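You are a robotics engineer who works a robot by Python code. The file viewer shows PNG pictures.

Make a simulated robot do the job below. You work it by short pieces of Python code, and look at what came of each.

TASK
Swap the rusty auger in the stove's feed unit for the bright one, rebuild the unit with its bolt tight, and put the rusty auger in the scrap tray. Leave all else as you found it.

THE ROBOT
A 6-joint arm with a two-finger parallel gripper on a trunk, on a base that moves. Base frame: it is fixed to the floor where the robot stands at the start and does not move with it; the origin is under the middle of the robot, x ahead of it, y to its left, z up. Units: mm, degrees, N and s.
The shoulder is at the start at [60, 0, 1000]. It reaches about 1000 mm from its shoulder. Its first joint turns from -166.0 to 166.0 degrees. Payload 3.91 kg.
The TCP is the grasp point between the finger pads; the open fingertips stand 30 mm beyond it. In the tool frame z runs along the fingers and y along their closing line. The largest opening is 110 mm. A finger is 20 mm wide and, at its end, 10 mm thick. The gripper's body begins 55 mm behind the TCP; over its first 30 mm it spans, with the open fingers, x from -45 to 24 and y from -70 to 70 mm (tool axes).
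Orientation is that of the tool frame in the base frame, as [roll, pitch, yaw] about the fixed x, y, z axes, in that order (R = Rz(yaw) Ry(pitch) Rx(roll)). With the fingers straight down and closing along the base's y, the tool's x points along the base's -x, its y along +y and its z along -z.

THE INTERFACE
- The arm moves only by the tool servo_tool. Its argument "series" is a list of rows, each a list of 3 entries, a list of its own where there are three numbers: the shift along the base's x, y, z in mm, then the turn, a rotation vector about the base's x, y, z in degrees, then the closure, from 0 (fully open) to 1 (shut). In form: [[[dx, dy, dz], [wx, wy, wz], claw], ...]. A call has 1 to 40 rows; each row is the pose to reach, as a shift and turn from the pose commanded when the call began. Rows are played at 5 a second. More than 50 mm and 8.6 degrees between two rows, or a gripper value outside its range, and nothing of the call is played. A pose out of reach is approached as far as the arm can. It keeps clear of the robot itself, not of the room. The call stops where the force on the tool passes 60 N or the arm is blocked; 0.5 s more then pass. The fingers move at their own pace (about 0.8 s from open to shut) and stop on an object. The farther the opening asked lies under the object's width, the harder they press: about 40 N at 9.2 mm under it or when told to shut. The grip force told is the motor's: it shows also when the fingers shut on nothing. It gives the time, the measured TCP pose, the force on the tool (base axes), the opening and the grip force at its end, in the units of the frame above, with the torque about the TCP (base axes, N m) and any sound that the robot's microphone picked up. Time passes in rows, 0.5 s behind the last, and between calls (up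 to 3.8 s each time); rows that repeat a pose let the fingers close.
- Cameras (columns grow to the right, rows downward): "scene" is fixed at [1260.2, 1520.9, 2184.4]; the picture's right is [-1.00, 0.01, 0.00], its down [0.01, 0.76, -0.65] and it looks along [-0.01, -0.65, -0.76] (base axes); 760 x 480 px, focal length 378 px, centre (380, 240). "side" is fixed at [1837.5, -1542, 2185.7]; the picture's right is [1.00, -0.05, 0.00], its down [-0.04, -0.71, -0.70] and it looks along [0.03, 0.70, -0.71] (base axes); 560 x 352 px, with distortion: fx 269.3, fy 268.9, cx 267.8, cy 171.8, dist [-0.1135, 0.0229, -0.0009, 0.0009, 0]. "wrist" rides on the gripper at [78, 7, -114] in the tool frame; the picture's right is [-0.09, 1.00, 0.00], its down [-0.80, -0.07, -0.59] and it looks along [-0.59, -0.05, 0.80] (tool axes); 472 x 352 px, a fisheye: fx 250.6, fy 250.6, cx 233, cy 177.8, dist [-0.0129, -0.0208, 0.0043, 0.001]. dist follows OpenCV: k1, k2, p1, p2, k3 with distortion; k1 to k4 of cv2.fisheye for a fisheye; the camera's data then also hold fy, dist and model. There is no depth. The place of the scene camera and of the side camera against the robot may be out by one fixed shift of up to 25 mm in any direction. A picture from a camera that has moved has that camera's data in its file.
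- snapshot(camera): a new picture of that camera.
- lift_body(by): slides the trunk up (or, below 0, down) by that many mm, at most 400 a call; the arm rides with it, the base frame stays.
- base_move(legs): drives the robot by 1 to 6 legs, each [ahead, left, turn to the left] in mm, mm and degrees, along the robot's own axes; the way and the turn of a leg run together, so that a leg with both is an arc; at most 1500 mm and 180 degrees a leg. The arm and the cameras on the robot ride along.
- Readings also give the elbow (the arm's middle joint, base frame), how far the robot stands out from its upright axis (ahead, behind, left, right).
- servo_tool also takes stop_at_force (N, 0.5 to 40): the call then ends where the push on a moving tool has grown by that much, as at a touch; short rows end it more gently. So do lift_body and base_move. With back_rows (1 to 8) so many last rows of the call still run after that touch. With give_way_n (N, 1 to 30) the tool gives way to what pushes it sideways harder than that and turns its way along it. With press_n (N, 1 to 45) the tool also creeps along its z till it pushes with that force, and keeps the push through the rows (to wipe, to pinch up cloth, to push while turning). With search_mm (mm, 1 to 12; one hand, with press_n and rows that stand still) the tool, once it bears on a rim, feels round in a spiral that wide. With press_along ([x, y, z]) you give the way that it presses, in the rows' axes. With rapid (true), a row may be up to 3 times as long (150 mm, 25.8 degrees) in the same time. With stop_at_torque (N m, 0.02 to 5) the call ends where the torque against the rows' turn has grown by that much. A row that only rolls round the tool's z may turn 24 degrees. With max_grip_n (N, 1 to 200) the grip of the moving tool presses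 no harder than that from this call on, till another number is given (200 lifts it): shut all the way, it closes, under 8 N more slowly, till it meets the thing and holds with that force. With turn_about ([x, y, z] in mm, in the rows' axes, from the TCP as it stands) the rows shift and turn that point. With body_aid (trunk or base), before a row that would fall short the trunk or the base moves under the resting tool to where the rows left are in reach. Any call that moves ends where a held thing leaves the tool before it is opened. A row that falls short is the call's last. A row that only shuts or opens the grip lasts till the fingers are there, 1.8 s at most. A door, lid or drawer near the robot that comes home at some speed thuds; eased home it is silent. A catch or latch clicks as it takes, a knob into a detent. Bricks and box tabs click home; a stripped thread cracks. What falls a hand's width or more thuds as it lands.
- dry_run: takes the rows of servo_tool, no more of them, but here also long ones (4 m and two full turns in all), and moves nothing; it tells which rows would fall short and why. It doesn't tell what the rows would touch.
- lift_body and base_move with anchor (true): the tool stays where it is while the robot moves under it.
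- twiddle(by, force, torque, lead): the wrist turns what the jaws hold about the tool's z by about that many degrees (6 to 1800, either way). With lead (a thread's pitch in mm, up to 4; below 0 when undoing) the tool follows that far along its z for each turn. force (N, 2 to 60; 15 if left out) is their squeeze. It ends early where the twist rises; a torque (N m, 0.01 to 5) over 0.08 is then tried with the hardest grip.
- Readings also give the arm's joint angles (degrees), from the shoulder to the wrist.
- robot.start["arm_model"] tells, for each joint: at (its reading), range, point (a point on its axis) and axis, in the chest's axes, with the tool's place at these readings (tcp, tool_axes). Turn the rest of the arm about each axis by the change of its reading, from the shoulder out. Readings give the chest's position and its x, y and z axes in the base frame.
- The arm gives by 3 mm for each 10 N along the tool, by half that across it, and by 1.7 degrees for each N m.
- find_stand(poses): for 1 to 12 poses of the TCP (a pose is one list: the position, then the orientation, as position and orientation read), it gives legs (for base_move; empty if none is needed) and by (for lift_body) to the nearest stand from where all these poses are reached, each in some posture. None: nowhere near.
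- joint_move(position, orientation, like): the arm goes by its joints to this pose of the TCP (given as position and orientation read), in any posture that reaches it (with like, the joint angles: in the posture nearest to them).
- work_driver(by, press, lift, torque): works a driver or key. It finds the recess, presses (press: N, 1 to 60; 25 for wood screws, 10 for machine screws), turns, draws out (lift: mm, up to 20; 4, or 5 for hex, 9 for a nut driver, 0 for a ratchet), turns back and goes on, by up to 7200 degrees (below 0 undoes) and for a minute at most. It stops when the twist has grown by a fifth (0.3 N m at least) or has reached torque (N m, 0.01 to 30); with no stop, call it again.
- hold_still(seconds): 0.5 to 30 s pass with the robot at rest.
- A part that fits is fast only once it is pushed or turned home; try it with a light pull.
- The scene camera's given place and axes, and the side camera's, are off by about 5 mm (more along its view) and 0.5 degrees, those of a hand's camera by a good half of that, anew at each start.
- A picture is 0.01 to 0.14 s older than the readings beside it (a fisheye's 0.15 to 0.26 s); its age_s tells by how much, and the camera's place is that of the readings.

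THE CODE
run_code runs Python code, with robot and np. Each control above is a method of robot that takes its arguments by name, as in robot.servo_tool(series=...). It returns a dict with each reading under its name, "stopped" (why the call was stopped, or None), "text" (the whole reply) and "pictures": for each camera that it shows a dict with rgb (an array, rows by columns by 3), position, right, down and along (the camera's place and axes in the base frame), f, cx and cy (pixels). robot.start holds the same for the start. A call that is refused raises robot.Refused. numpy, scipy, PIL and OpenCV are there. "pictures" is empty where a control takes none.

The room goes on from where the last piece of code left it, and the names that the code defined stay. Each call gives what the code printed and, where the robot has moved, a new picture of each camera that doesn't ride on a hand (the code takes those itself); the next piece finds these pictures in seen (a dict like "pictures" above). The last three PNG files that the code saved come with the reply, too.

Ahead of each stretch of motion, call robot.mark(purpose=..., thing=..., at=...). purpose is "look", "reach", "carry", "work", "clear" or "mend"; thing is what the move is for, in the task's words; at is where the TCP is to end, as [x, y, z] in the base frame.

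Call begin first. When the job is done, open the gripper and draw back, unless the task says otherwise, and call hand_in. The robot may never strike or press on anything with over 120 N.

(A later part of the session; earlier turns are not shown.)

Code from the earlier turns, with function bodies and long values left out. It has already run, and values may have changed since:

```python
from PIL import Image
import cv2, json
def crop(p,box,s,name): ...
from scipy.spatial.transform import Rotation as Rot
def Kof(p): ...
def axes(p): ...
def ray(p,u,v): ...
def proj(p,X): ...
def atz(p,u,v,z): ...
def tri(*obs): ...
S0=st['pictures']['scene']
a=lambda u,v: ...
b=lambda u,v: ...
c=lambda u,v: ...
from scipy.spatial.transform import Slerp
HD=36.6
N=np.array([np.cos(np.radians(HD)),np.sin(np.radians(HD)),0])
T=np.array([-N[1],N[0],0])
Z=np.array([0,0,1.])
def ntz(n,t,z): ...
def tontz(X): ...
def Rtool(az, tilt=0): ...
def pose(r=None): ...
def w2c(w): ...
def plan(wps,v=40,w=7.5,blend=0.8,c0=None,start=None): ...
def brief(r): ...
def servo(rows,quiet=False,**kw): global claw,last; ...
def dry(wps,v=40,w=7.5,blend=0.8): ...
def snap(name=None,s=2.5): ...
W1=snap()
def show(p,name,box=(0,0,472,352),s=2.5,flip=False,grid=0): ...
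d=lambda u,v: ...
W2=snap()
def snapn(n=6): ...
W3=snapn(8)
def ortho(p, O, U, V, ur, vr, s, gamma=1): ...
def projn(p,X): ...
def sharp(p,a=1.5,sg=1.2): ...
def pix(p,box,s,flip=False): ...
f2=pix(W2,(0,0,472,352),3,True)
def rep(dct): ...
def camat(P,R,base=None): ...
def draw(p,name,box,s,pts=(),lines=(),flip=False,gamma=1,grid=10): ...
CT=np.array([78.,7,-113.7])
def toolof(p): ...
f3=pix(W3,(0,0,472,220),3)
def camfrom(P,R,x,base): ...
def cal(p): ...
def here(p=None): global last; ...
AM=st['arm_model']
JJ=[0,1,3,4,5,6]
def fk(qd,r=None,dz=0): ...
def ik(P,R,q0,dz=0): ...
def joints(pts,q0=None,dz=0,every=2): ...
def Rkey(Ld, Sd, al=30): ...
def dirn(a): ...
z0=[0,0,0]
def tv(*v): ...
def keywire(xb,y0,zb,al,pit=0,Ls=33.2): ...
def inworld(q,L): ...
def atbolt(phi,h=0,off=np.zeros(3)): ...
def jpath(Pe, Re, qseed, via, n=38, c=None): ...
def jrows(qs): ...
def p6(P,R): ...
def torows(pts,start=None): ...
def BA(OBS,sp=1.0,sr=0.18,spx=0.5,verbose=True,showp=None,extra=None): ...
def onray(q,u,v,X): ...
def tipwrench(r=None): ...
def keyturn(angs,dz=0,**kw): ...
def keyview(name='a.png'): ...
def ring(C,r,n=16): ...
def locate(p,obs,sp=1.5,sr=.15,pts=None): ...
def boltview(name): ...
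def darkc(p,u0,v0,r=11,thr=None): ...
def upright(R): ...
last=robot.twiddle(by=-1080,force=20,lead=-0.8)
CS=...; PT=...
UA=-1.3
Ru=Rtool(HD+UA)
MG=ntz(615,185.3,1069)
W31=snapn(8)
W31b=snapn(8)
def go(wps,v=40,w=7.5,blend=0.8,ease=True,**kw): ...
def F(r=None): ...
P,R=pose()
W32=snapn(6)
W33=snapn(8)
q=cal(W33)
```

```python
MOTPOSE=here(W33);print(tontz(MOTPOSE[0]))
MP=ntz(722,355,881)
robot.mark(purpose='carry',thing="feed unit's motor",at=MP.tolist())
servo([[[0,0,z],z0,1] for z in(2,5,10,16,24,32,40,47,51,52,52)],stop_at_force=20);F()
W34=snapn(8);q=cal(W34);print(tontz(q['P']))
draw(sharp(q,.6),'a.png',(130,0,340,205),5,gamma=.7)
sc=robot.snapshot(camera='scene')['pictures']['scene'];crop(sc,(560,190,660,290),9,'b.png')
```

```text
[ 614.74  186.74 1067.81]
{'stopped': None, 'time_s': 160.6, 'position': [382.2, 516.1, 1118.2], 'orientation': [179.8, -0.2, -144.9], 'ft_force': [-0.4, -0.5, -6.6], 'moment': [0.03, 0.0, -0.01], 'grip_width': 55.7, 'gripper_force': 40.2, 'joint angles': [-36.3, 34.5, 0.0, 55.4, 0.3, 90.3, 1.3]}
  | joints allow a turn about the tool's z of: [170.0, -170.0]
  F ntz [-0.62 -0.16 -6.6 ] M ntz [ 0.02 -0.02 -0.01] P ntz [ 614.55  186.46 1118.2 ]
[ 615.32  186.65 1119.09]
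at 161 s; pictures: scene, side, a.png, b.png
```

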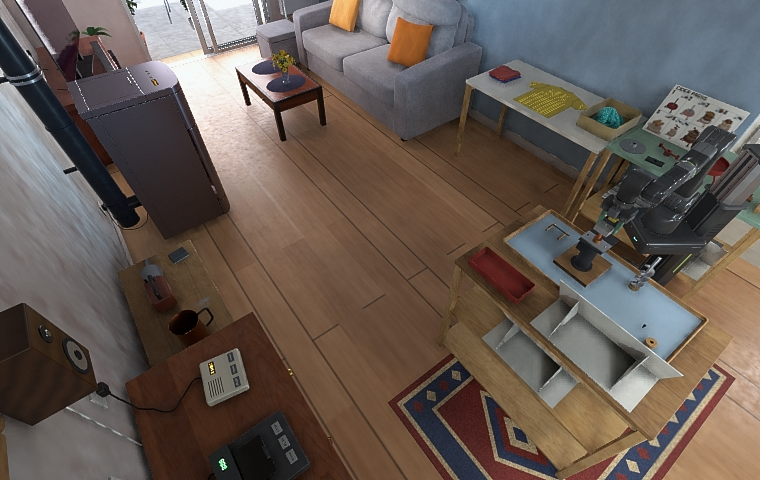

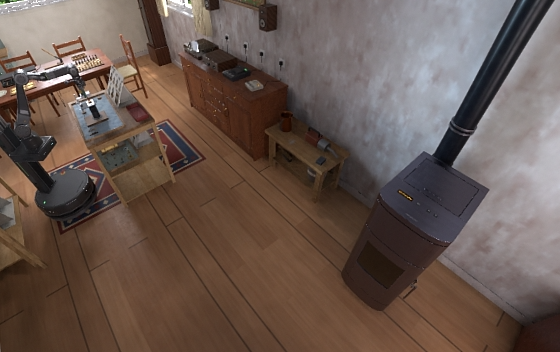

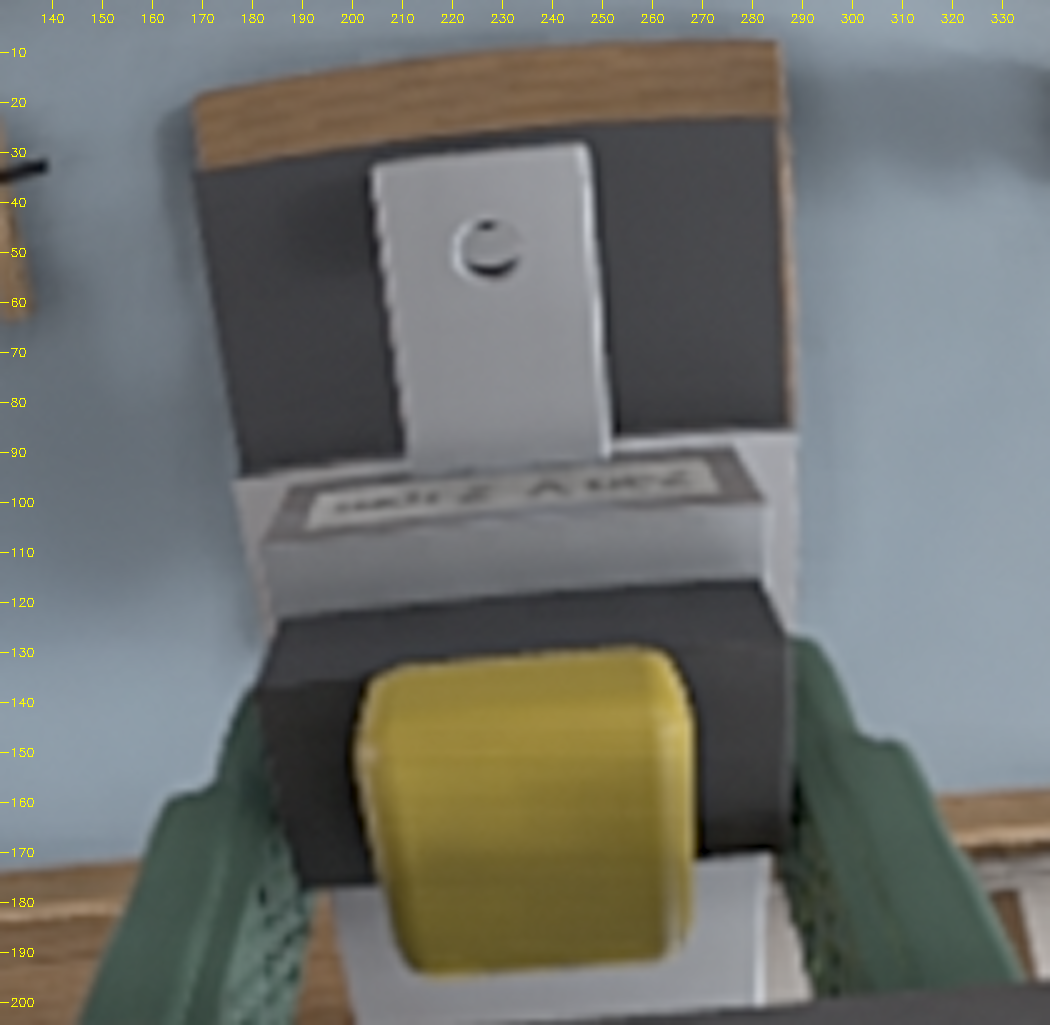

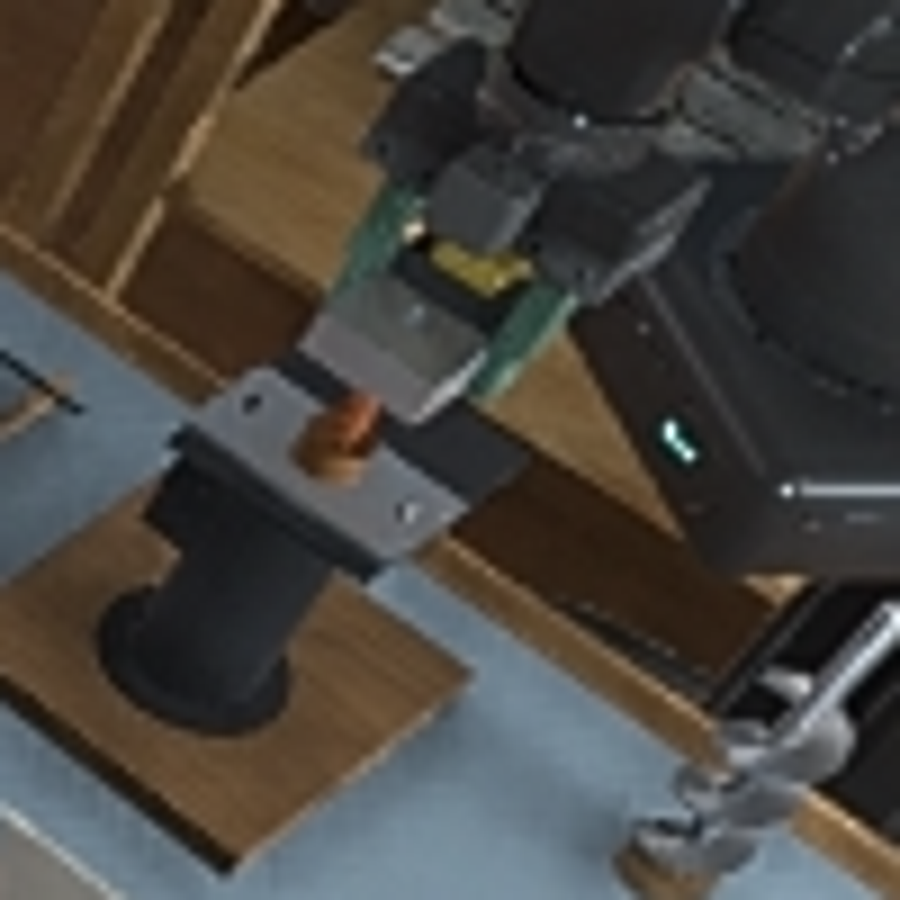

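```python
def links(qd,dz=0):
    C=Rot.from_matrix(np.array(last['chest axes']).T);out=[]
    for k in(1,3,4,5,6):
        P=np.array(AM['point'][k],float)
        for j in reversed([j for j in JJ if j<k]):
            ax=np.array(AM['axis'][j]);ax=ax/np.linalg.norm(ax);o=np.array(AM['point'][j]);P=o+Rot.from_rotvec(ax*np.radians(qd[j]-AM['at'][j])).apply(P-o)
        out.append(np.array(last['chest position'])+C.apply(P)+[0,0,dz])
    return out
def segd(X,a_,b_):
    t=np.clip(np.dot(X-a_,b_-a_)/np.dot(b_-a_,b_-a_),0,1);return np.linalg.norm(X-a_-t*(b_-a_))
qq,_=ik(MP,Ru,last['joint angles']);Lk=links(qq);dd=segd(PT['aug'],Lk[2],Lk[3]);print(qq,[tontz(x).round() for x in Lk],dd)
if dd>75:
    go([(ntz(690,325,1116),Ru),(ntz(722,355,1000),),(MP+8*Z,None,None,30)],v=40)
    servo([[[0,0,float(z)],z0,1] for z in np.arange(-3,-18.1,-1)],stop_at_force=5);F()
    W35=snapn(4);draw(cal(W35),'a.png',(0,0,472,215),2.5,gamma=.8,grid=0)
```

```text
[-49.61  60.02   0.    48.01   0.7   71.82  14.13] [array([ 51., 265., 989.]), array([ 389.,  347., 1246.]), array([ 481.,  367., 1162.]), array([ 722.,  355., 1086.]), array([ 722.,  355., 1016.])] 93.6384577471654
{'stopped': None, 'time_s': 163.8, 'position': [368.3, 715.9, 890.4], 'orientation': [-179.8, 0.0, -144.4], 'ft_force': [0.0, -0.2, -5.8], 'moment': [0.06, 0.02, 0.02], 'grip_width': 55.7, 'gripper_force': 40.2, 'joint angles': [-50.8, 59.2, 0.0, 48.4, -0.2, 72.3, 15.3]}
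  | joints allow a turn about the tool's z of: [150.0, -180.0]
{'stopped': "stopped in row 15: the force on the tool changed by as much as was asked; the commanded pose now lies on the row's line, as far along as the tool got", 'time_s': 167.2, 'position': [368.2, 714.9, 877.9], 'orientation': [-179.8, 0.0, -144.4], 'ft_force': [-0.2, -1.0, -4.8], 'moment': [0.07, -0.02, 0.04], 'grip_width': 55.7, 'gripper_force': 40.3, 'joint angles': [-50.8, 60.1, 0.0, 48.9, -0.1, 71.0, 15.3]}
  | joints allow a turn about the tool's z of: [150.0, -180.0] | stopped in row 15: the force on the tool changed by as much as was asked; the commanded pose now lies on the row's line, as far along as the tool got
  F ntz [-0.76 -0.68 -4.8 ] M ntz [ 0.04 -0.06  0.04] P ntz [721.84 354.4  877.9 ]
at 167 s; pictures: scene, side, a.png
```

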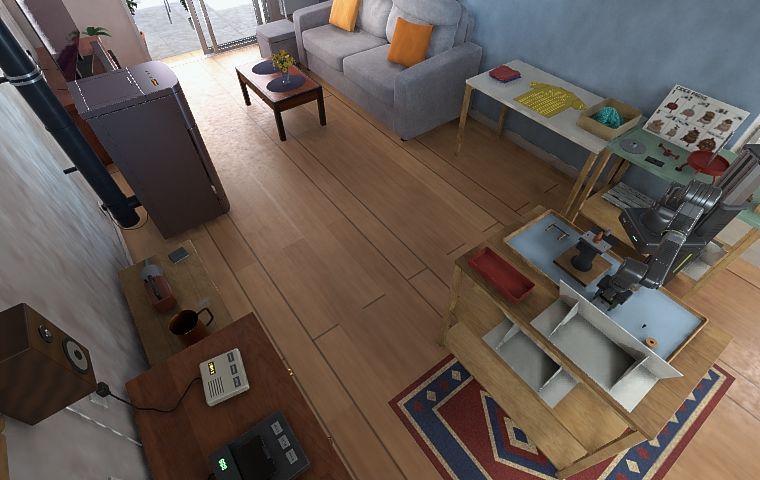

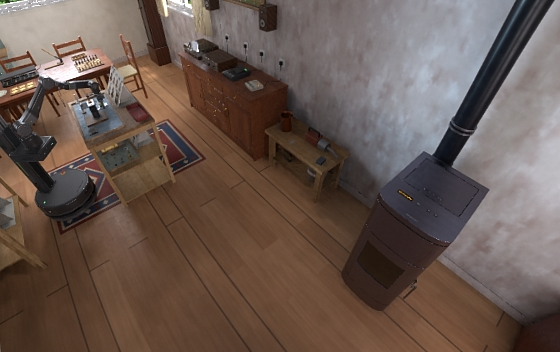

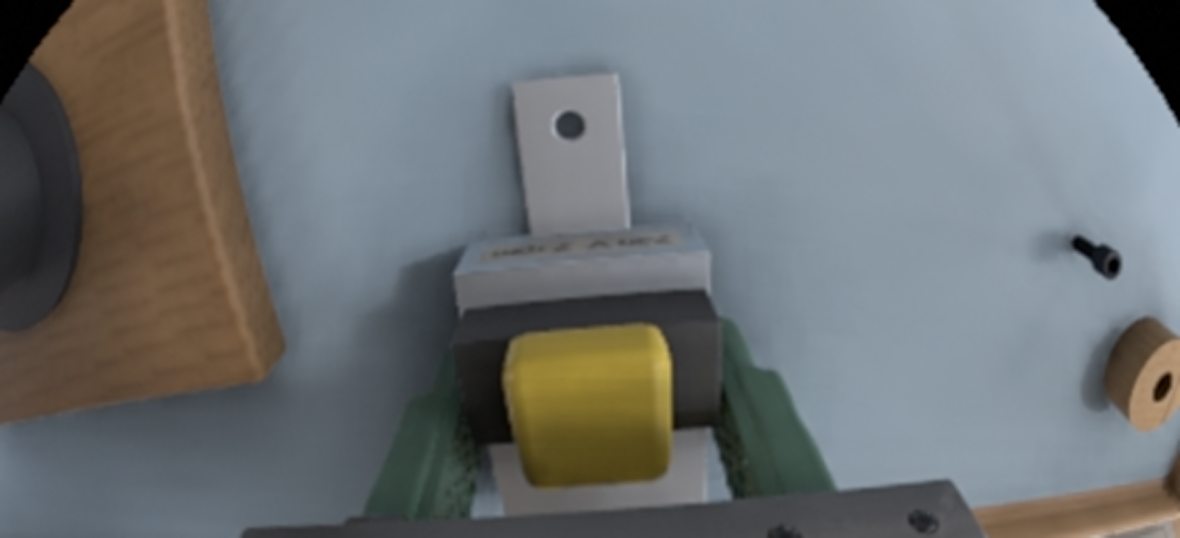

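```python
robot.mark(purpose='clear',thing="feed unit's motor",at=(MP+80*Z).tolist())
servo([[[0,0,-1.3],z0,1],[[0,0,-1.0],z0,w2c(68)],[[0,0,-1.0],z0,w2c(68)]]);F()
W36=snapn(6);MOTPARK=here(W36)
P,R=pose();PG=ntz(628,185.5,1049)
robot.mark(purpose='reach',thing="feed unit's bearing plate",at=PG.tolist())
go([(P+70*Z,None,w2c(72),30),(ntz(705,335,1075),Ru,w2c(60)),(ntz(655,245,1125),None,w2c(46)),(PG+70*Z,),(PG+22*Z,None,None,25)],v=45)
W37=snapn(8);q=cal(W37);print(tontz(q['P']))
draw(sharp(q,.6),'a.png',(130,0,340,205),5,pts=[PT[n] for n in('flFL','flFR','plFL','plFR','pinL','pinR','shaft','plBL','plBR')],gamma=.7)
draw(sharp(q,.6),'b.png',(200,110,280,205),11,gamma=.7)
```

```text
{'stopped': None, 'time_s': 168.3, 'position': [366.1, 715.1, 876.7], 'orientation': [-179.9, -0.1, -144.4], 'ft_force': [-1.4, 0.6, 0.5], 'moment': [0.01, 0.02, -0.03], 'grip_width': 67.6, 'gripper_force': 0.1, 'joint angles': [-50.8, 60.3, 0.0, 48.7, -0.1, 71.0, 15.3]}
  | joints allow a turn about the tool's z of: [150.0, -180.0]
  F ntz [-0.77  1.32  0.5 ] M ntz [ 0.02  0.01 -0.03] P ntz [720.27 355.82 876.7 ]
{'stopped': None, 'time_s': 171.4, 'position': [396.6, 524.4, 1070.1], 'orientation': [179.9, 0.1, -144.8], 'ft_force': [0.8, 0.3, 0.5], 'moment': [0.0, 0.01, 0.0], 'grip_width': 46.6, 'gripper_force': 0.1, 'joint angles': [-36.1, 37.7, 0.0, 57.9, 0.1, 84.2, 1.0]}
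  | joints allow a turn about the tool's z of: [170.0, -170.0]
[ 630.64  183.93 1071.4 ]
at 171 s; pictures: scene, side, a.png, b.png
```

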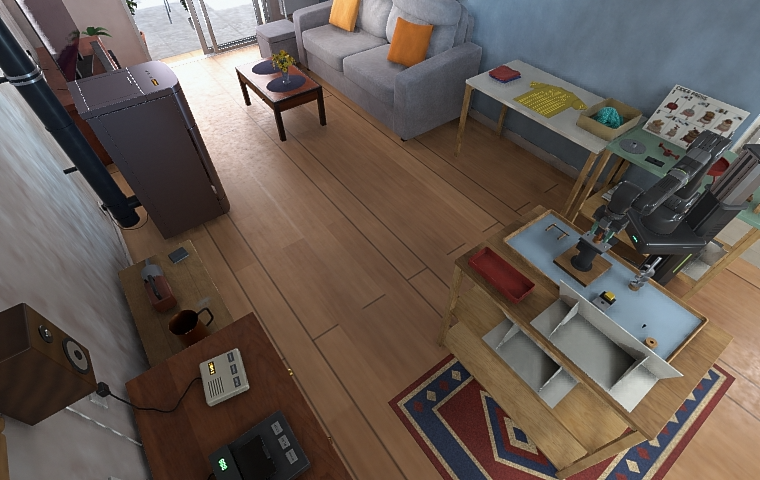

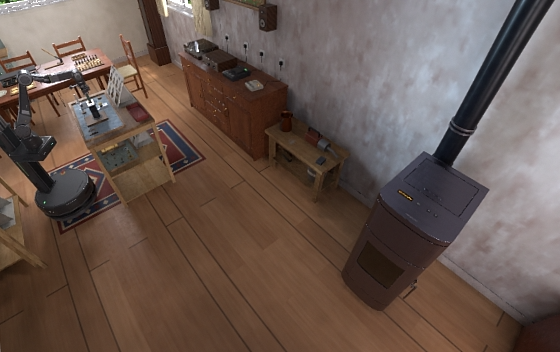

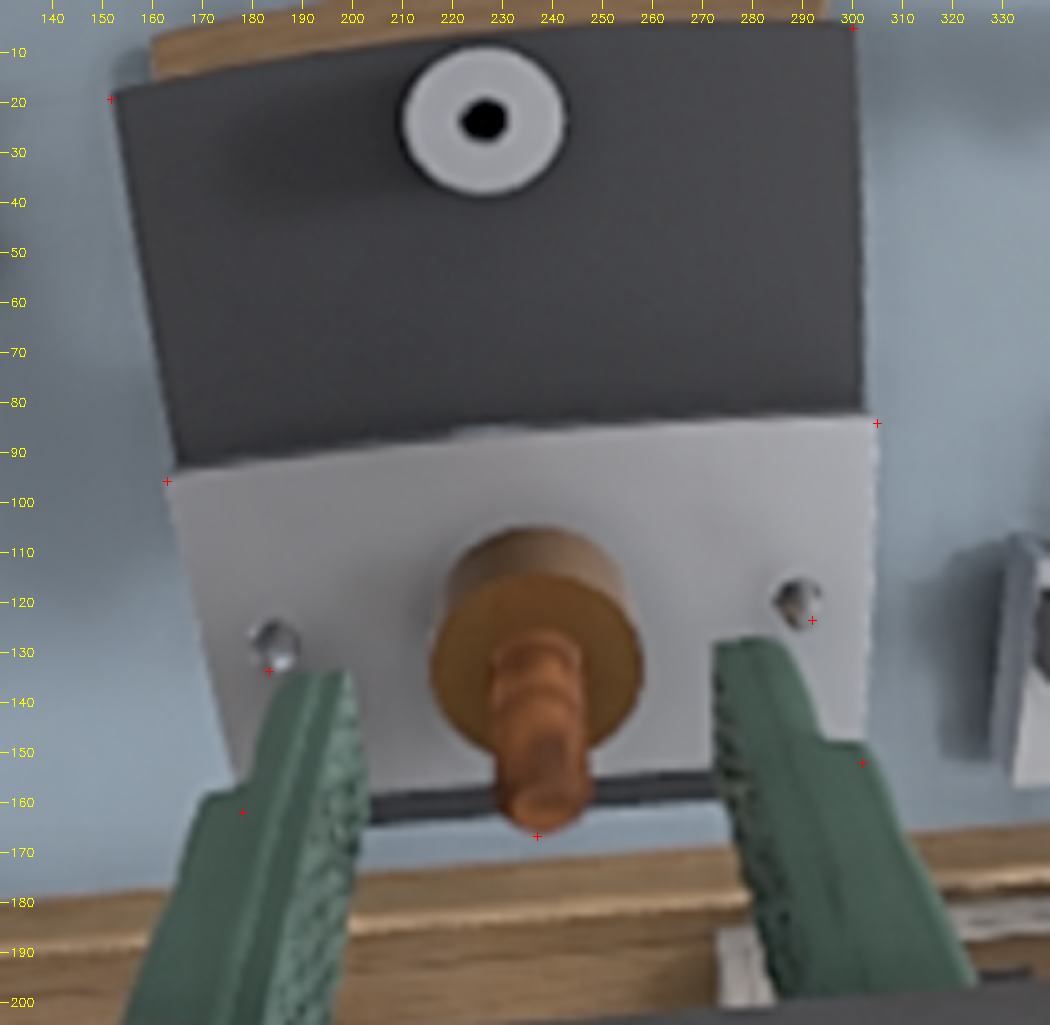

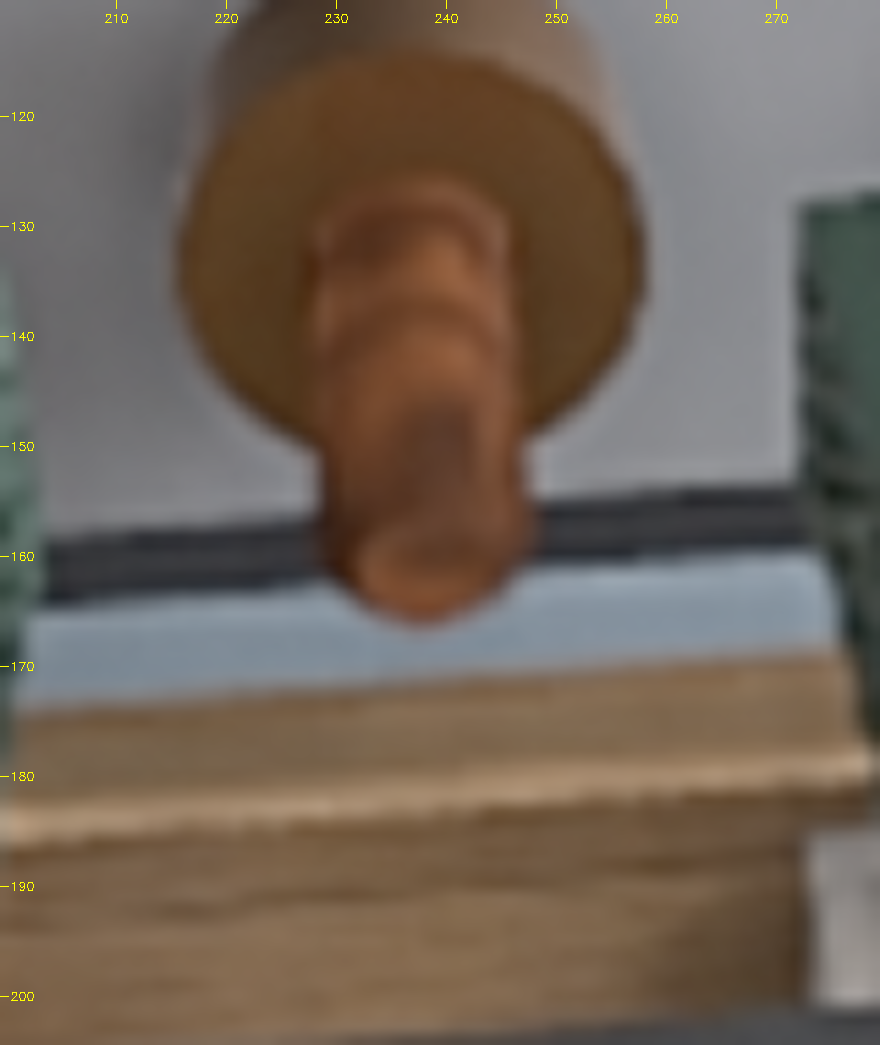

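```python
e37=pix(W37,(130,0,340,205),5)
q=locate(W37,[('flFL',e37(855,22)),('flFR',e37(113,94)),('plFL',e37(877,417)),('plFR',e37(166,476))])
bc=atz(q,236.9,133.3,1035.3);print(tontz(q['P']),tontz(bc),np.linalg.norm(atz(q,215.6,134,1035.3)-atz(q,258.2,132.5,1035.3)),tontz(atz(q,*e37(485,121)[1:],1035.3)))
for zz in(1064,1067,1070,1073):print(tontz(atz(q,238,160.4,zz)))
print('pins',tontz(atz(q,*e37(275,644)[1:],1015.6)),tontz(atz(q,*e37(798,602)[1:],1015.6)))
dl=bc-q['P'];dl[2]=1049-q['P'][2];print(tontz(dl))
servo([[(dl*[1,1,.5]).tolist(),z0,w2c(42)],[(dl*[1,1,.92]).tolist(),z0,w2c(38)],[dl.tolist(),z0,w2c(38)],[dl.tolist(),z0,1],[dl.tolist(),z0,1],[dl.tolist(),z0,1]]);F()
W38=snapn(8);q=cal(W38);PLPOSE=here(W38);print(tontz(PLPOSE[0]))
draw(sharp(q,.6),'a.png',(130,0,340,205),5,gamma=.7)
```

```text
loc [ 0.84 -0.18  0.1 ] [ 0.   -0.01 -0.  ] res [-0.3  0.2 -0.2 -0.2  0.3  0.2  0.2 -0.1]
[ 631.48  183.75 1071.5 ] [ 627.11  184.67 1035.3 ] 29.30614114706716 [ 552.92  186.4  1035.3 ]
[ 630.91  184.41 1064.  ]
[ 628.99  184.54 1067.  ]
[ 627.08  184.66 1070.  ]
[ 625.16  184.79 1073.  ]
pins [ 627.49  144.31 1015.6 ] [ 629.24  224.98 1015.6 ]
[ -4.37   0.92 -22.5 ]
{'stopped': None, 'time_s': 173.5, 'position': [391.7, 522.8, 1048.5], 'orientation': [179.9, 0.0, -144.8], 'ft_force': [0.5, 1.5, 0.6], 'mean force': [-0.15, -0.14, 1.86], 'moment': [-0.11, -0.22, 0.03], 'grip_width': 29.5, 'gripper_force': 39.9, 'joint angles': [-36.3, 37.9, 0.0, 61.2, 0.1, 80.7, 1.1]}
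  | mean force: [-0.15, -0.14, 1.86] | joints allow a turn about the tool's z of: [170.0, -170.0]
  F ntz [-0.2  -0.02  1.86] M ntz [-0.22 -0.11  0.03] P ntz [ 626.17  186.17 1048.5 ]
[ 625.56  185.6  1048.15]
at 174 s; pictures: scene, side, a.png
```

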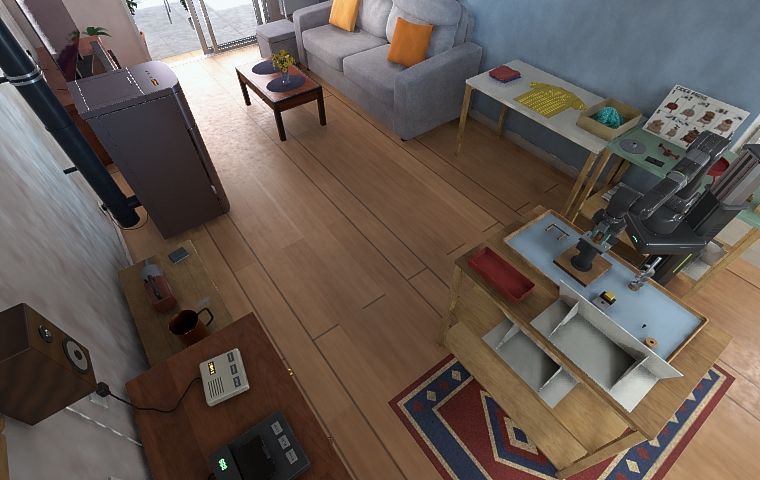

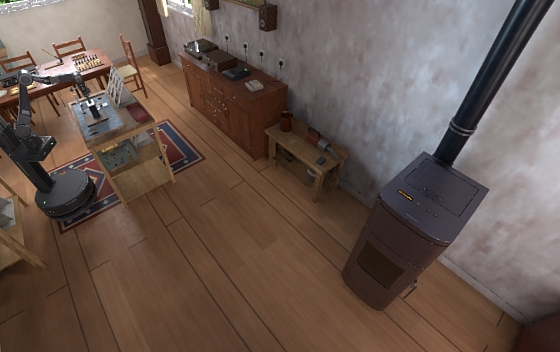

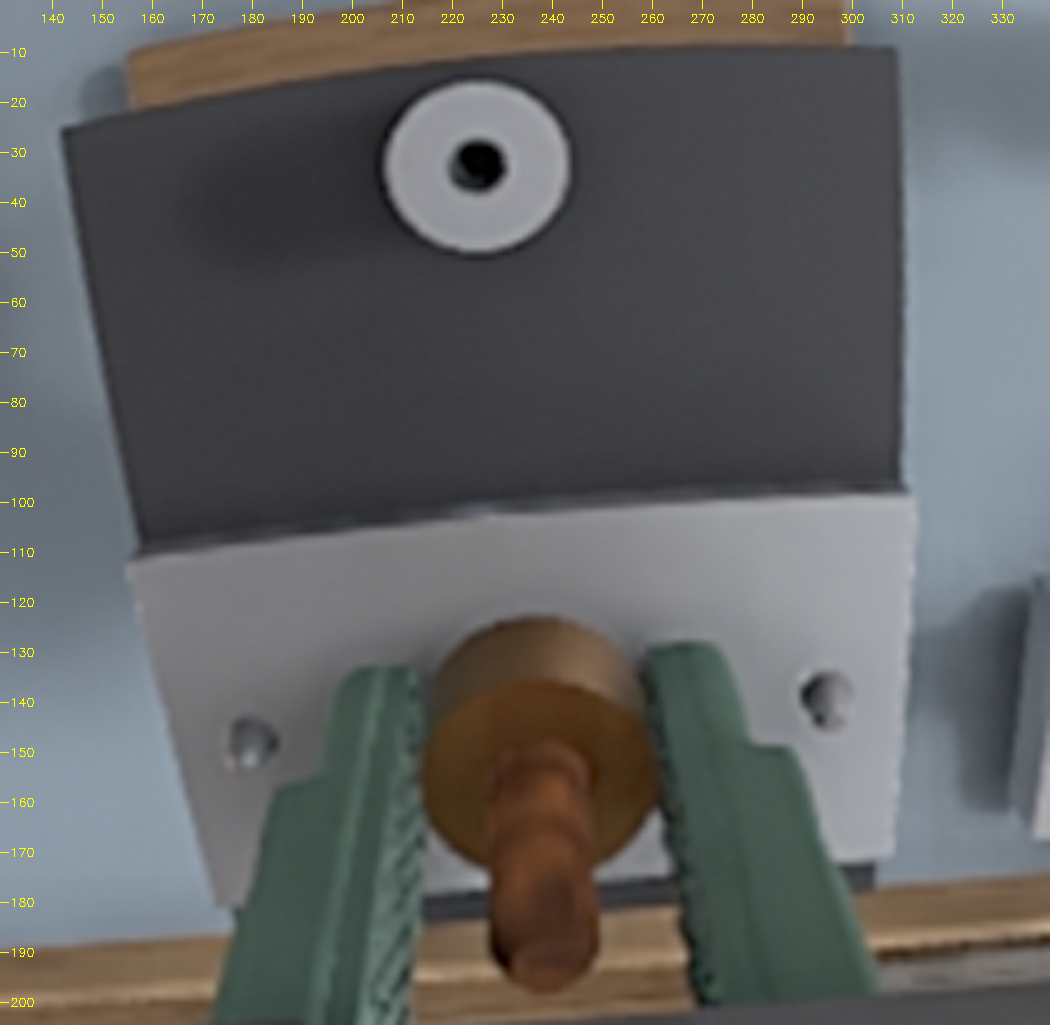

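```python
PP=ntz(665,5,887)
robot.mark(purpose='carry',thing="feed unit's bearing plate",at=PP.tolist())
servo([[[0,0,z],z0,1] for z in(2,5,10,16,24,32,40,50,60,70,76,78,78)],stop_at_force=15);F()
W39=snapn(8);q=cal(W39);print(tontz(q['P']))
draw(sharp(q,.6),'a.png',(130,0,340,205),5,gamma=.7)
sc=robot.snapshot(camera='scene')['pictures']['scene'];crop(sc,(560,190,660,290),9,'b.png')
c1,c2,c3=CS[id(W1)],CS[id(W2)],CS[id(W3)]
def oo(cc,o): return (cc,o[1],o[2])
rep(dict(farL=(oo(c2,f2(1012,601)),oo(c3,f3(70,360)),oo(c1,d(697,510))),farR=(oo(c2,f2(1254,603)),oo(c3,f3(0,300))),nearL=(oo(c2,f2(1008,690)),oo(c1,d(712,437))),nearR=(oo(c2,f2(1299,680)),oo(c1,d(393,420)))))
ims=[ortho(cc,ntz(0,0,872),-T,N,(-200,180),(800,1060),2,gamma=.7) for cc in(c1,c2,c3,S0)]
for im in ims:
    for t_ in range(-150,200,50): cv2.putText(im,str(t_),(int((-t_+200)*2),12),0,.4,(255,255,0),1);cv2.line(im,(int((-t_+200)*2),0),(int((-t_+200)*2),20),(255,255,0),1)
    for n_ in range(850,1060,50): cv2.putText(im,str(n_),(0,int((1060-n_)*2)),0,.4,(255,255,0),1);cv2.line(im,(0,int((1060-n_)*2)),(30,int((1060-n_)*2)),(255,255,0),1)
Image.fromarray(np.vstack([np.hstack(ims[:2]),np.hstack(ims[2:])])).save('c.png')
```

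```text
{'stopped': None, 'time_s': 177.3, 'position': [391.5, 522.0, 1126.2], 'orientation': [-180.0, 0.0, -144.8], 'ft_force': [0.4, -0.4, -3.4], 'moment': [0.01, 0.0, -0.01], 'grip_width': 29.5, 'gripper_force': 40.0, 'joint angles': [-36.3, 35.8, 0.0, 52.2, 0.1, 92.0, 1.2]}
  | joints allow a turn about the tool's z of: [170.0, -170.0]
  F ntz [ 0.08 -0.56 -3.4 ] M ntz [ 0.01 -0.01 -0.01] P ntz [ 625.53  185.65 1126.2 ]
[ 625.75  184.9  1126.03]
farL       [ 581.2  611.4 1000.6] [ 831.13  144.32 1000.6 ] [44.4, 24.4, 31.2]
farR       [655.8 509.2 978.6] [830.09  17.79 978.6 ] [23.9, 23.9]
nearL      [648.8 669.6 852.5] [920.1  150.74 852.5 ] [2.3, 2.3]
nearR      [802.3 437.  872.1] [ 904.65 -127.52  872.1 ] [2.5, 2.5]
at 177 s; pictures: scene, side, a.png, b.png, c.png
```

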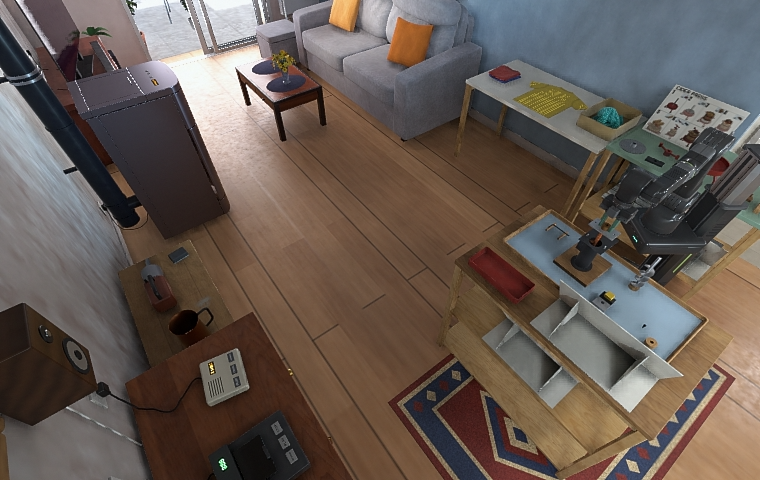

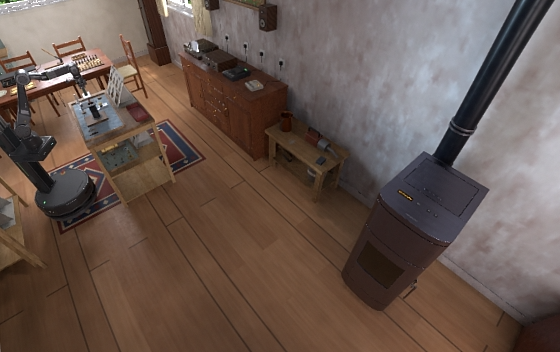

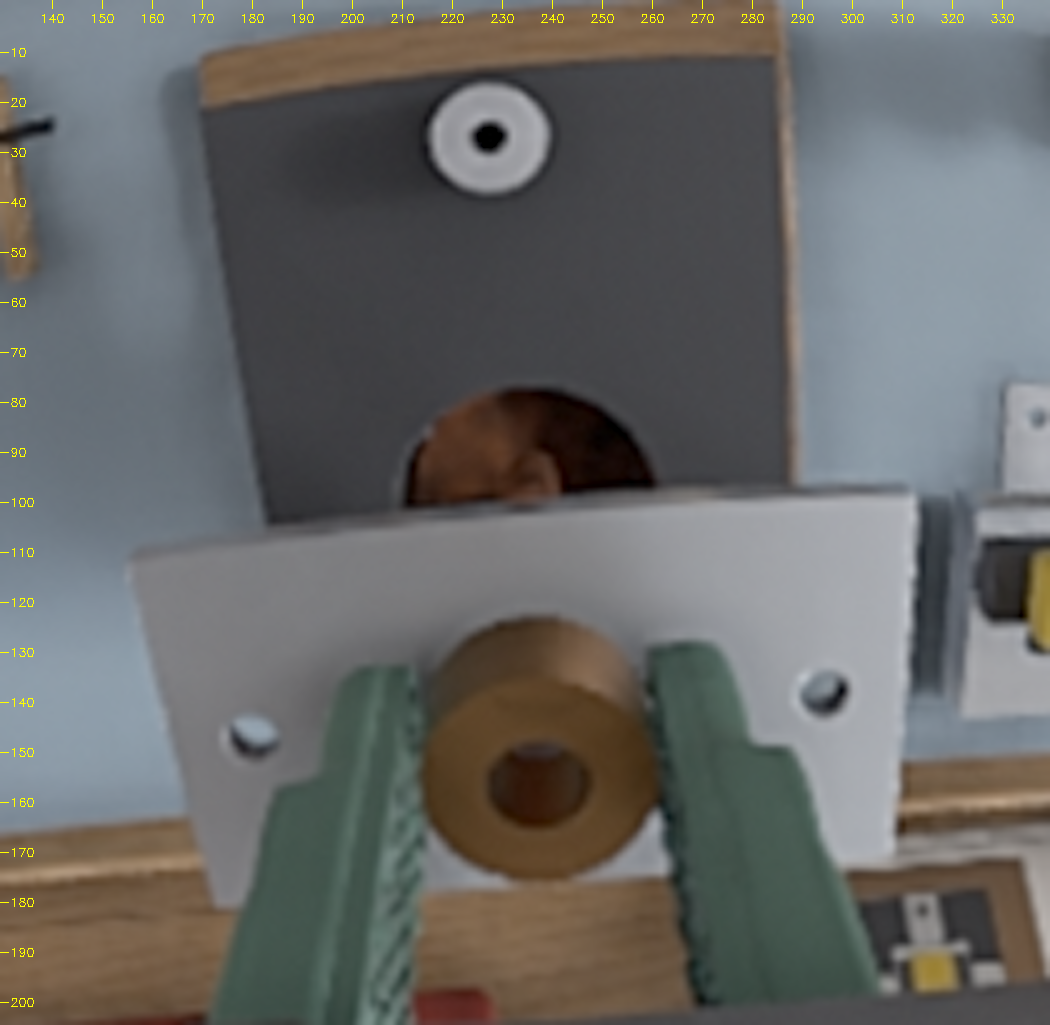

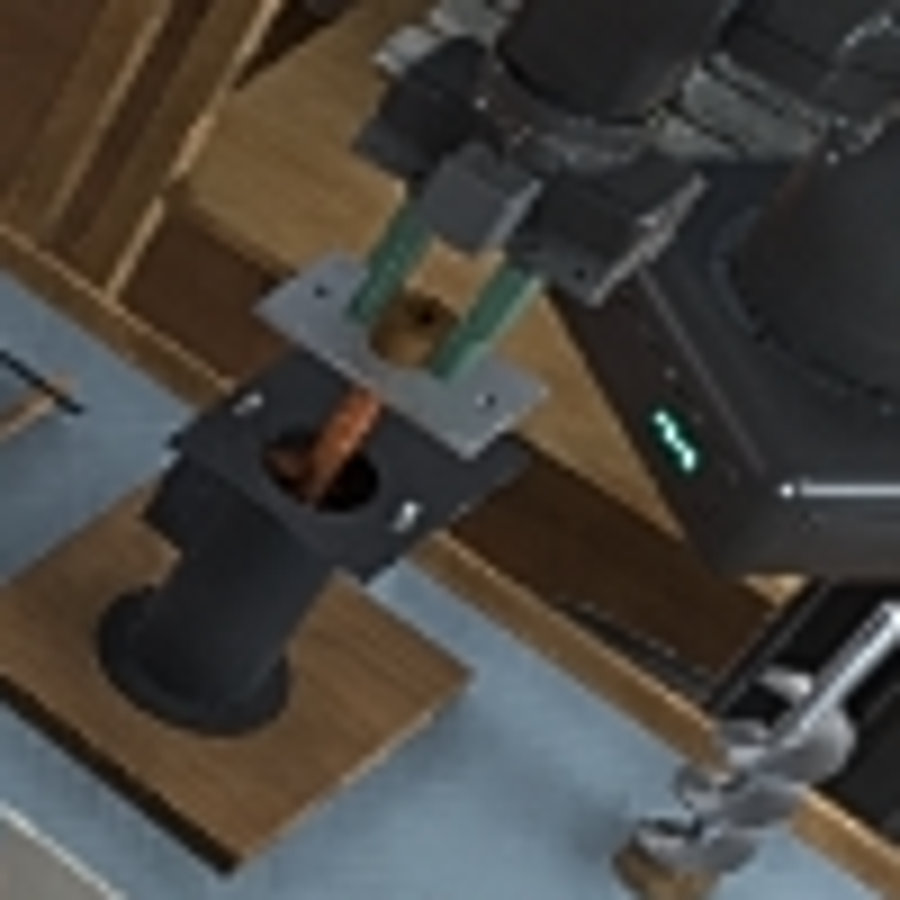

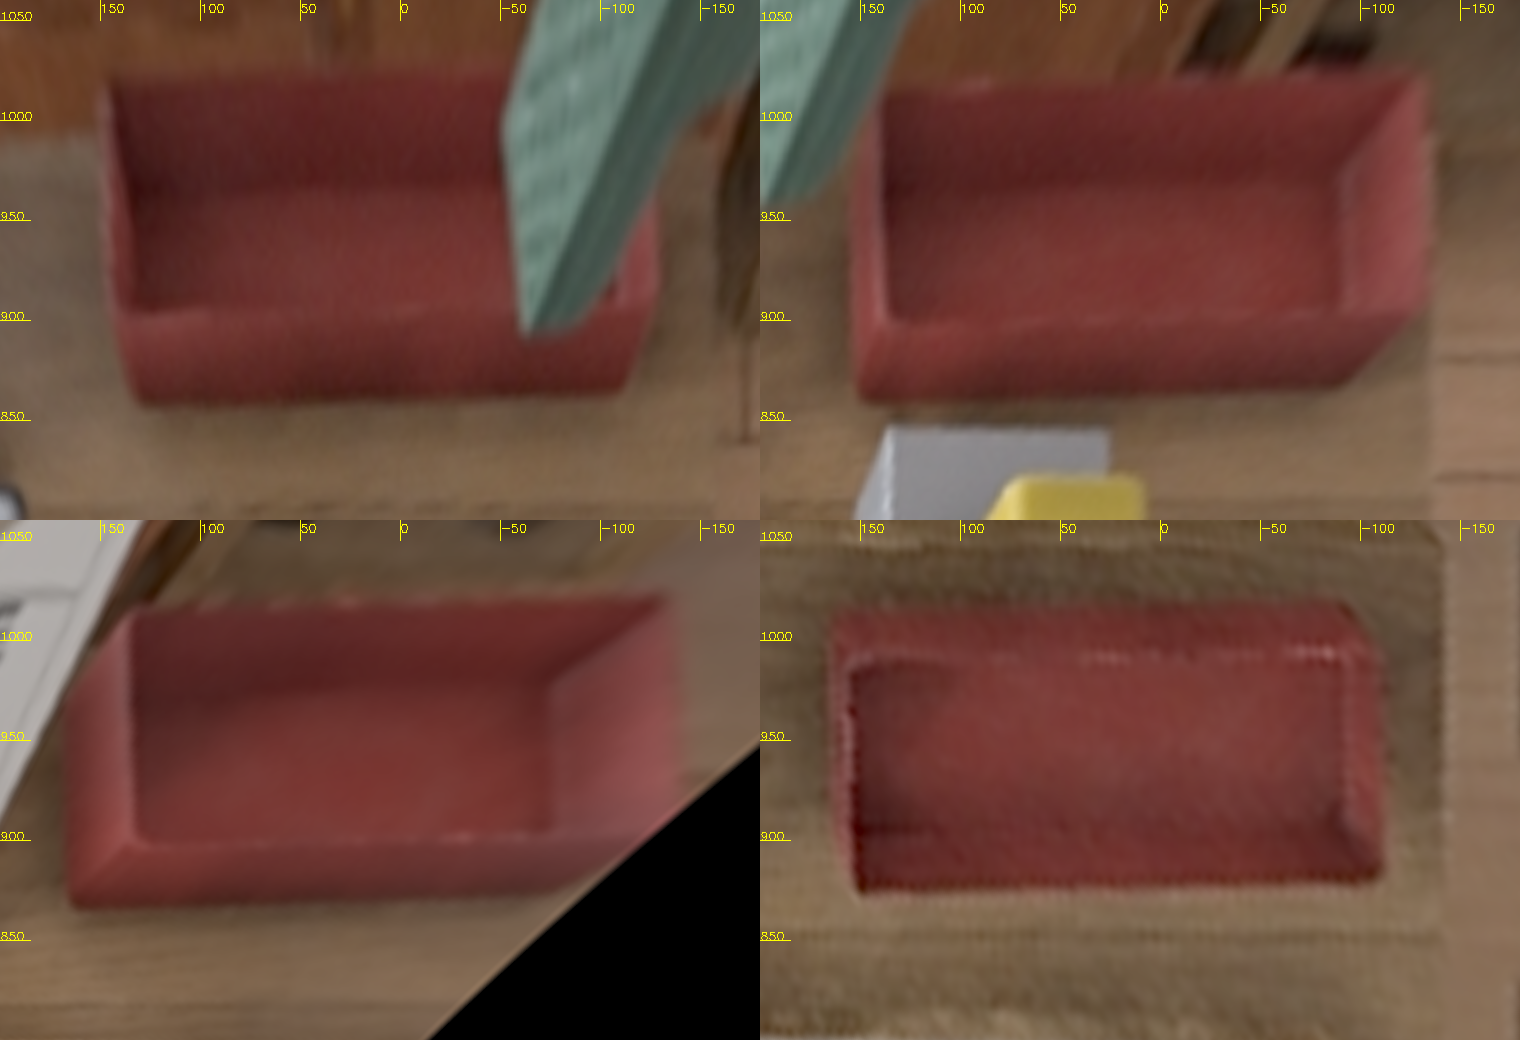

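```python
PP=ntz(665,5,884.5)
go([(ntz(655,35,1120),Ru),(ntz(665,5,1000),),(PP+6*Z,None,None,30)],v=40)
servo([[[0,0,float(z)],z0,1] for z in np.arange(-2,-16.1,-1)],stop_at_force=4);F()
W40=snapn(4);draw(cal(W40),'a.png',(0,0,472,215),2.5,gamma=.8,grid=0)
```

```text
{'stopped': None, 'time_s': 181.1, 'position': [531.2, 400.7, 891.5], 'orientation': [-179.9, 0.2, -144.7], 'ft_force': [0.0, -0.4, -2.5], 'moment': [0.03, -0.01, 0.02], 'grip_width': 29.5, 'gripper_force': 40.5, 'joint angles': [-20.2, 57.0, 0.0, 52.9, 0.0, 69.7, -15.0]}
  | joints allow a turn about the tool's z of: [180.0, -150.0]
{'stopped': "stopped in row 9: the force on the tool changed by as much as was asked; the commanded pose now lies on the row's line, as far along as the tool got", 'time_s': 183.4, 'position': [529.9, 401.0, 883.8], 'orientation': [-180.0, 0.1, -144.8], 'ft_force': [-0.2, -0.4, -2.5], 'moment': [0.0, 0.0, -0.02], 'grip_width': 29.5, 'gripper_force': 40.0, 'joint angles': [-20.2, 57.5, 0.0, 53.1, 0.0, 69.0, -15.0]}
  | joints allow a turn about the tool's z of: [180.0, -150.0] | stopped in row 9: the force on the tool changed by as much as was asked; the commanded pose now lies on the row's line, as far along as the tool got
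  F ntz [-0.4 -0.2 -2.5] M ntz [ 0.    0.   -0.02] P ntz [664.5    5.99 883.8 ]
at 183 s; pictures: scene, side, a.png
```

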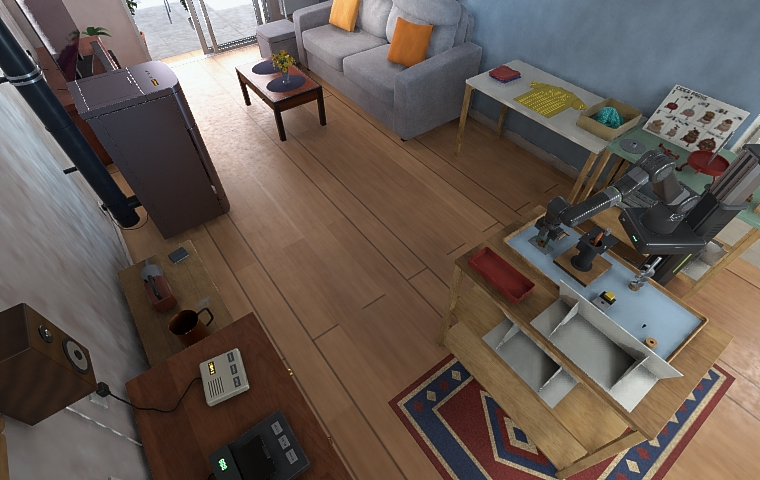

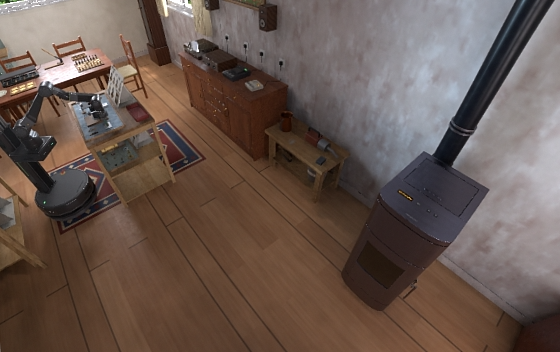

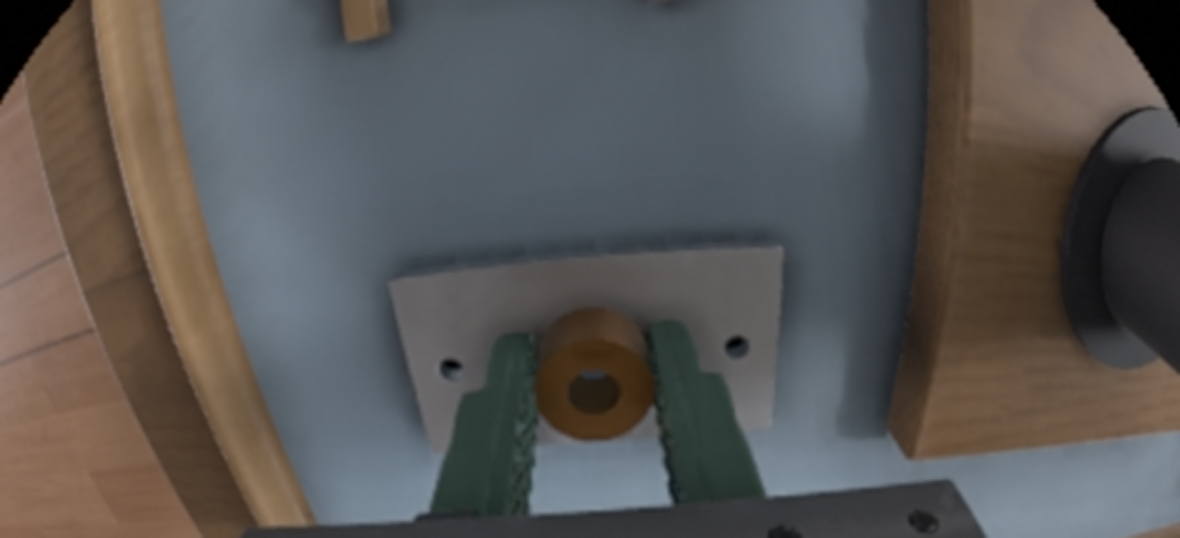

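```python
TH=65
AG=ntz(627.3,185,1044)
def Rlay(beta): return Rot.from_rotvec(-T*np.radians(beta))*Rtool(HD+90,TH-90)
Rl=Rlay(15);adir=np.array([np.sin(np.radians(TH)),0,np.cos(np.radians(TH))]);print(tontz(Rl.apply(adir)),tontz(Rl.apply([0,0,1])))
for az in(35,55):
    Ra=Rtool(HD+az,TH);Pa=AG-Ra.apply([0,0,18]);print('az',az,tontz(Pa+Ra.apply(CT)))
    P,R=pose()
    qq=joints(plan([(P+45*Z,),(ntz(600,50,1040),Rtool(HD+az*.6,35)),(Pa-Ra.apply([0,0,40])+15*Z,Ra),(Pa,),(Pa+175*Z,)]),every=3)
    sh=-110*N
    joints(plan([(ntz(900,100,1100)+sh,Rot.from_rotvec(-T*np.radians(10))*Rtool(HD+85,0)),(ntz(950,85,868)-Rl.apply([0,0,18])+sh,Rl)],start=(Pa+175*Z,Ra)),qq,every=3)
```

```text
[-0. -1. -0.] [ 0.23 -0.42 -0.88]
az 35 [ 498.51  103.36 1028.97]
0 [664.   6. 896.] [-19.  58.  51.   1.  72. -16.] 0.0
3 [642.  21. 967.] [-18.  46.  61.   8.  64. -28.] 0.0
6 [ 608.   44. 1025.] [-14.  34.  72.  26.  54. -52.] 0.0
9 [ 592.  101. 1061.] [-11.  27.  79.  52.  53. -78.] 0.0
12 [ 600.  165. 1068.] [ -11.   27.   84.   74.   55. -100.] 0.0
15 [ 614.  176. 1144.] [-14.  23.  78.  67.  56. -86.] 0.0
18 [ 614.  176. 1227.] [-15.  19.  70.  61.  61. -73.] 0.0
0 [ 619.  173. 1223.] [-15.  20.  68.  59.  62. -73.] 0.0
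3 [ 667.  153. 1189.] [-19.  30.  54.  42.  71. -75.] 0.0
6 [ 716.  132. 1153.] [-23.  42.  38.  26.  82. -79.] 0.0
9 [ 766.  110. 1117.] [-27.  55.  19.  10.  94. -87.] 0.0
12 [ 803.   98. 1041.] [-30.  63.  18.  -5.  88. -92.] 0.0
15 [826.  94. 928.] [-33.  68.  30. -20.  69. -84.] 0.0
17 [836.  93. 884.] [-34.  72.  31. -27.  63. -79.] 0.0
az 55 [ 534.2    64.24 1028.97]
0 [664.   6. 897.] [-19.  58.  51.   1.  72. -16.] 0.0
3 [644.  20. 963.] [-18.  47.  59.   8.  66. -31.] 0.0
6 [ 615.   40. 1014.] [-13.  37.  67.  25.  61. -57.] 0.0
9 [ 599.   77. 1053.] [ -9.  33.  70.  46.  66. -82.] 0.0
12 [ 598.  132. 1078.] [ -7.  34.  71.  64.  76. -99.] 0.0
15 [ 618.  172. 1101.] [-11.  33.  70.  68.  76. -98.] 0.0
18 [ 618.  172. 1214.] [-11.  28.  59.  65.  82. -83.] 0.0
19 [ 618.  172. 1227.] [-11.  28.  58.  65.  83. -81.] 0.0
0 [ 624.  169. 1222.] [-12.  29.  56.  63.  84. -82.] 0.0
3 [ 675.  148. 1185.] [-17.  37.  43.  44.  87. -83.] 0.0
6 [ 729.  125. 1145.] [-23.  48.  28.  24.  92. -85.] 0.0
9 [ 782.  103. 1103.] [-28.  61.  10.   5.  99. -91.] 0.0
12 [ 811.   97. 1002.] [-31.  64.  23. -10.  80. -90.] 0.0
15 [833.  93. 896.] [-34.  71.  31. -25.  65. -81.] 0.0
16 [836.  93. 884.] [-34.  72.  31. -27.  63. -79.] 0.0
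at 183 s; pictures: none, as the robot has not moved
```

```python
robot.mark(purpose='clear',thing="feed unit's bearing plate",at=(PP+45*Z).tolist())
servo([[[0,0,-.6],z0,w2c(40)],[[0,0,-.6],z0,w2c(40)]],quiet=True);F()
W41=snapn(6);PLPARK=here(W41)
Ra=Rtool(HD+40,TH);Pa=AG-Ra.apply([0,0,18]);P,R=pose()
robot.mark(purpose='reach',thing='rusty auger',at=Pa.tolist())
go([(P+40*Z,None,None,30),(ntz(605,55,1050),Rtool(HD+24,35),w2c(32)),(Pa-Ra.apply([0,0,60])+12*Z,Ra,w2c(30)),(Pa-Ra.apply([0,0,26]),None,None,25)])
W42=snapn(8);q=cal(W42);print(tontz(q['P']),tontz(Pa-Ra.apply([0,0,26])))
draw(sharp(q,.6),'a.png',(100,0,380,205),4.5,lines=[[ntz(627.3,185,1009),ntz(627.3,185,1070)],ring(ntz(627.8,184.8,1009),25)],pts=[PT[n] for n in('flBL','flBR','flFL')],gamma=.7)
```

```text
F ntz [ 0.16 -0.12 -0.4 ] M ntz [-0.01 -0.04  0.03] P ntz [664.23   4.45 884.2 ]
{'stopped': None, 'time_s': 188.0, 'position': [382.9, 484.3, 1061.3], 'orientation': [179.9, 65.0, -103.5], 'ft_force': [0.5, -0.1, 1.1], 'moment': [-0.01, 0.01, -0.01], 'grip_width': 30.4, 'gripper_force': 0.1, 'joint angles': [-11.1, 29.1, 0.0, 83.5, 73.4, 59.3, -102.5]}
  | joints allow a turn about the tool's z of: [270.0, -70.0]
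[ 597.69  159.2  1062.12] [ 596.75  159.37 1062.6 ]
at 188 s; pictures: scene, side, a.png
```

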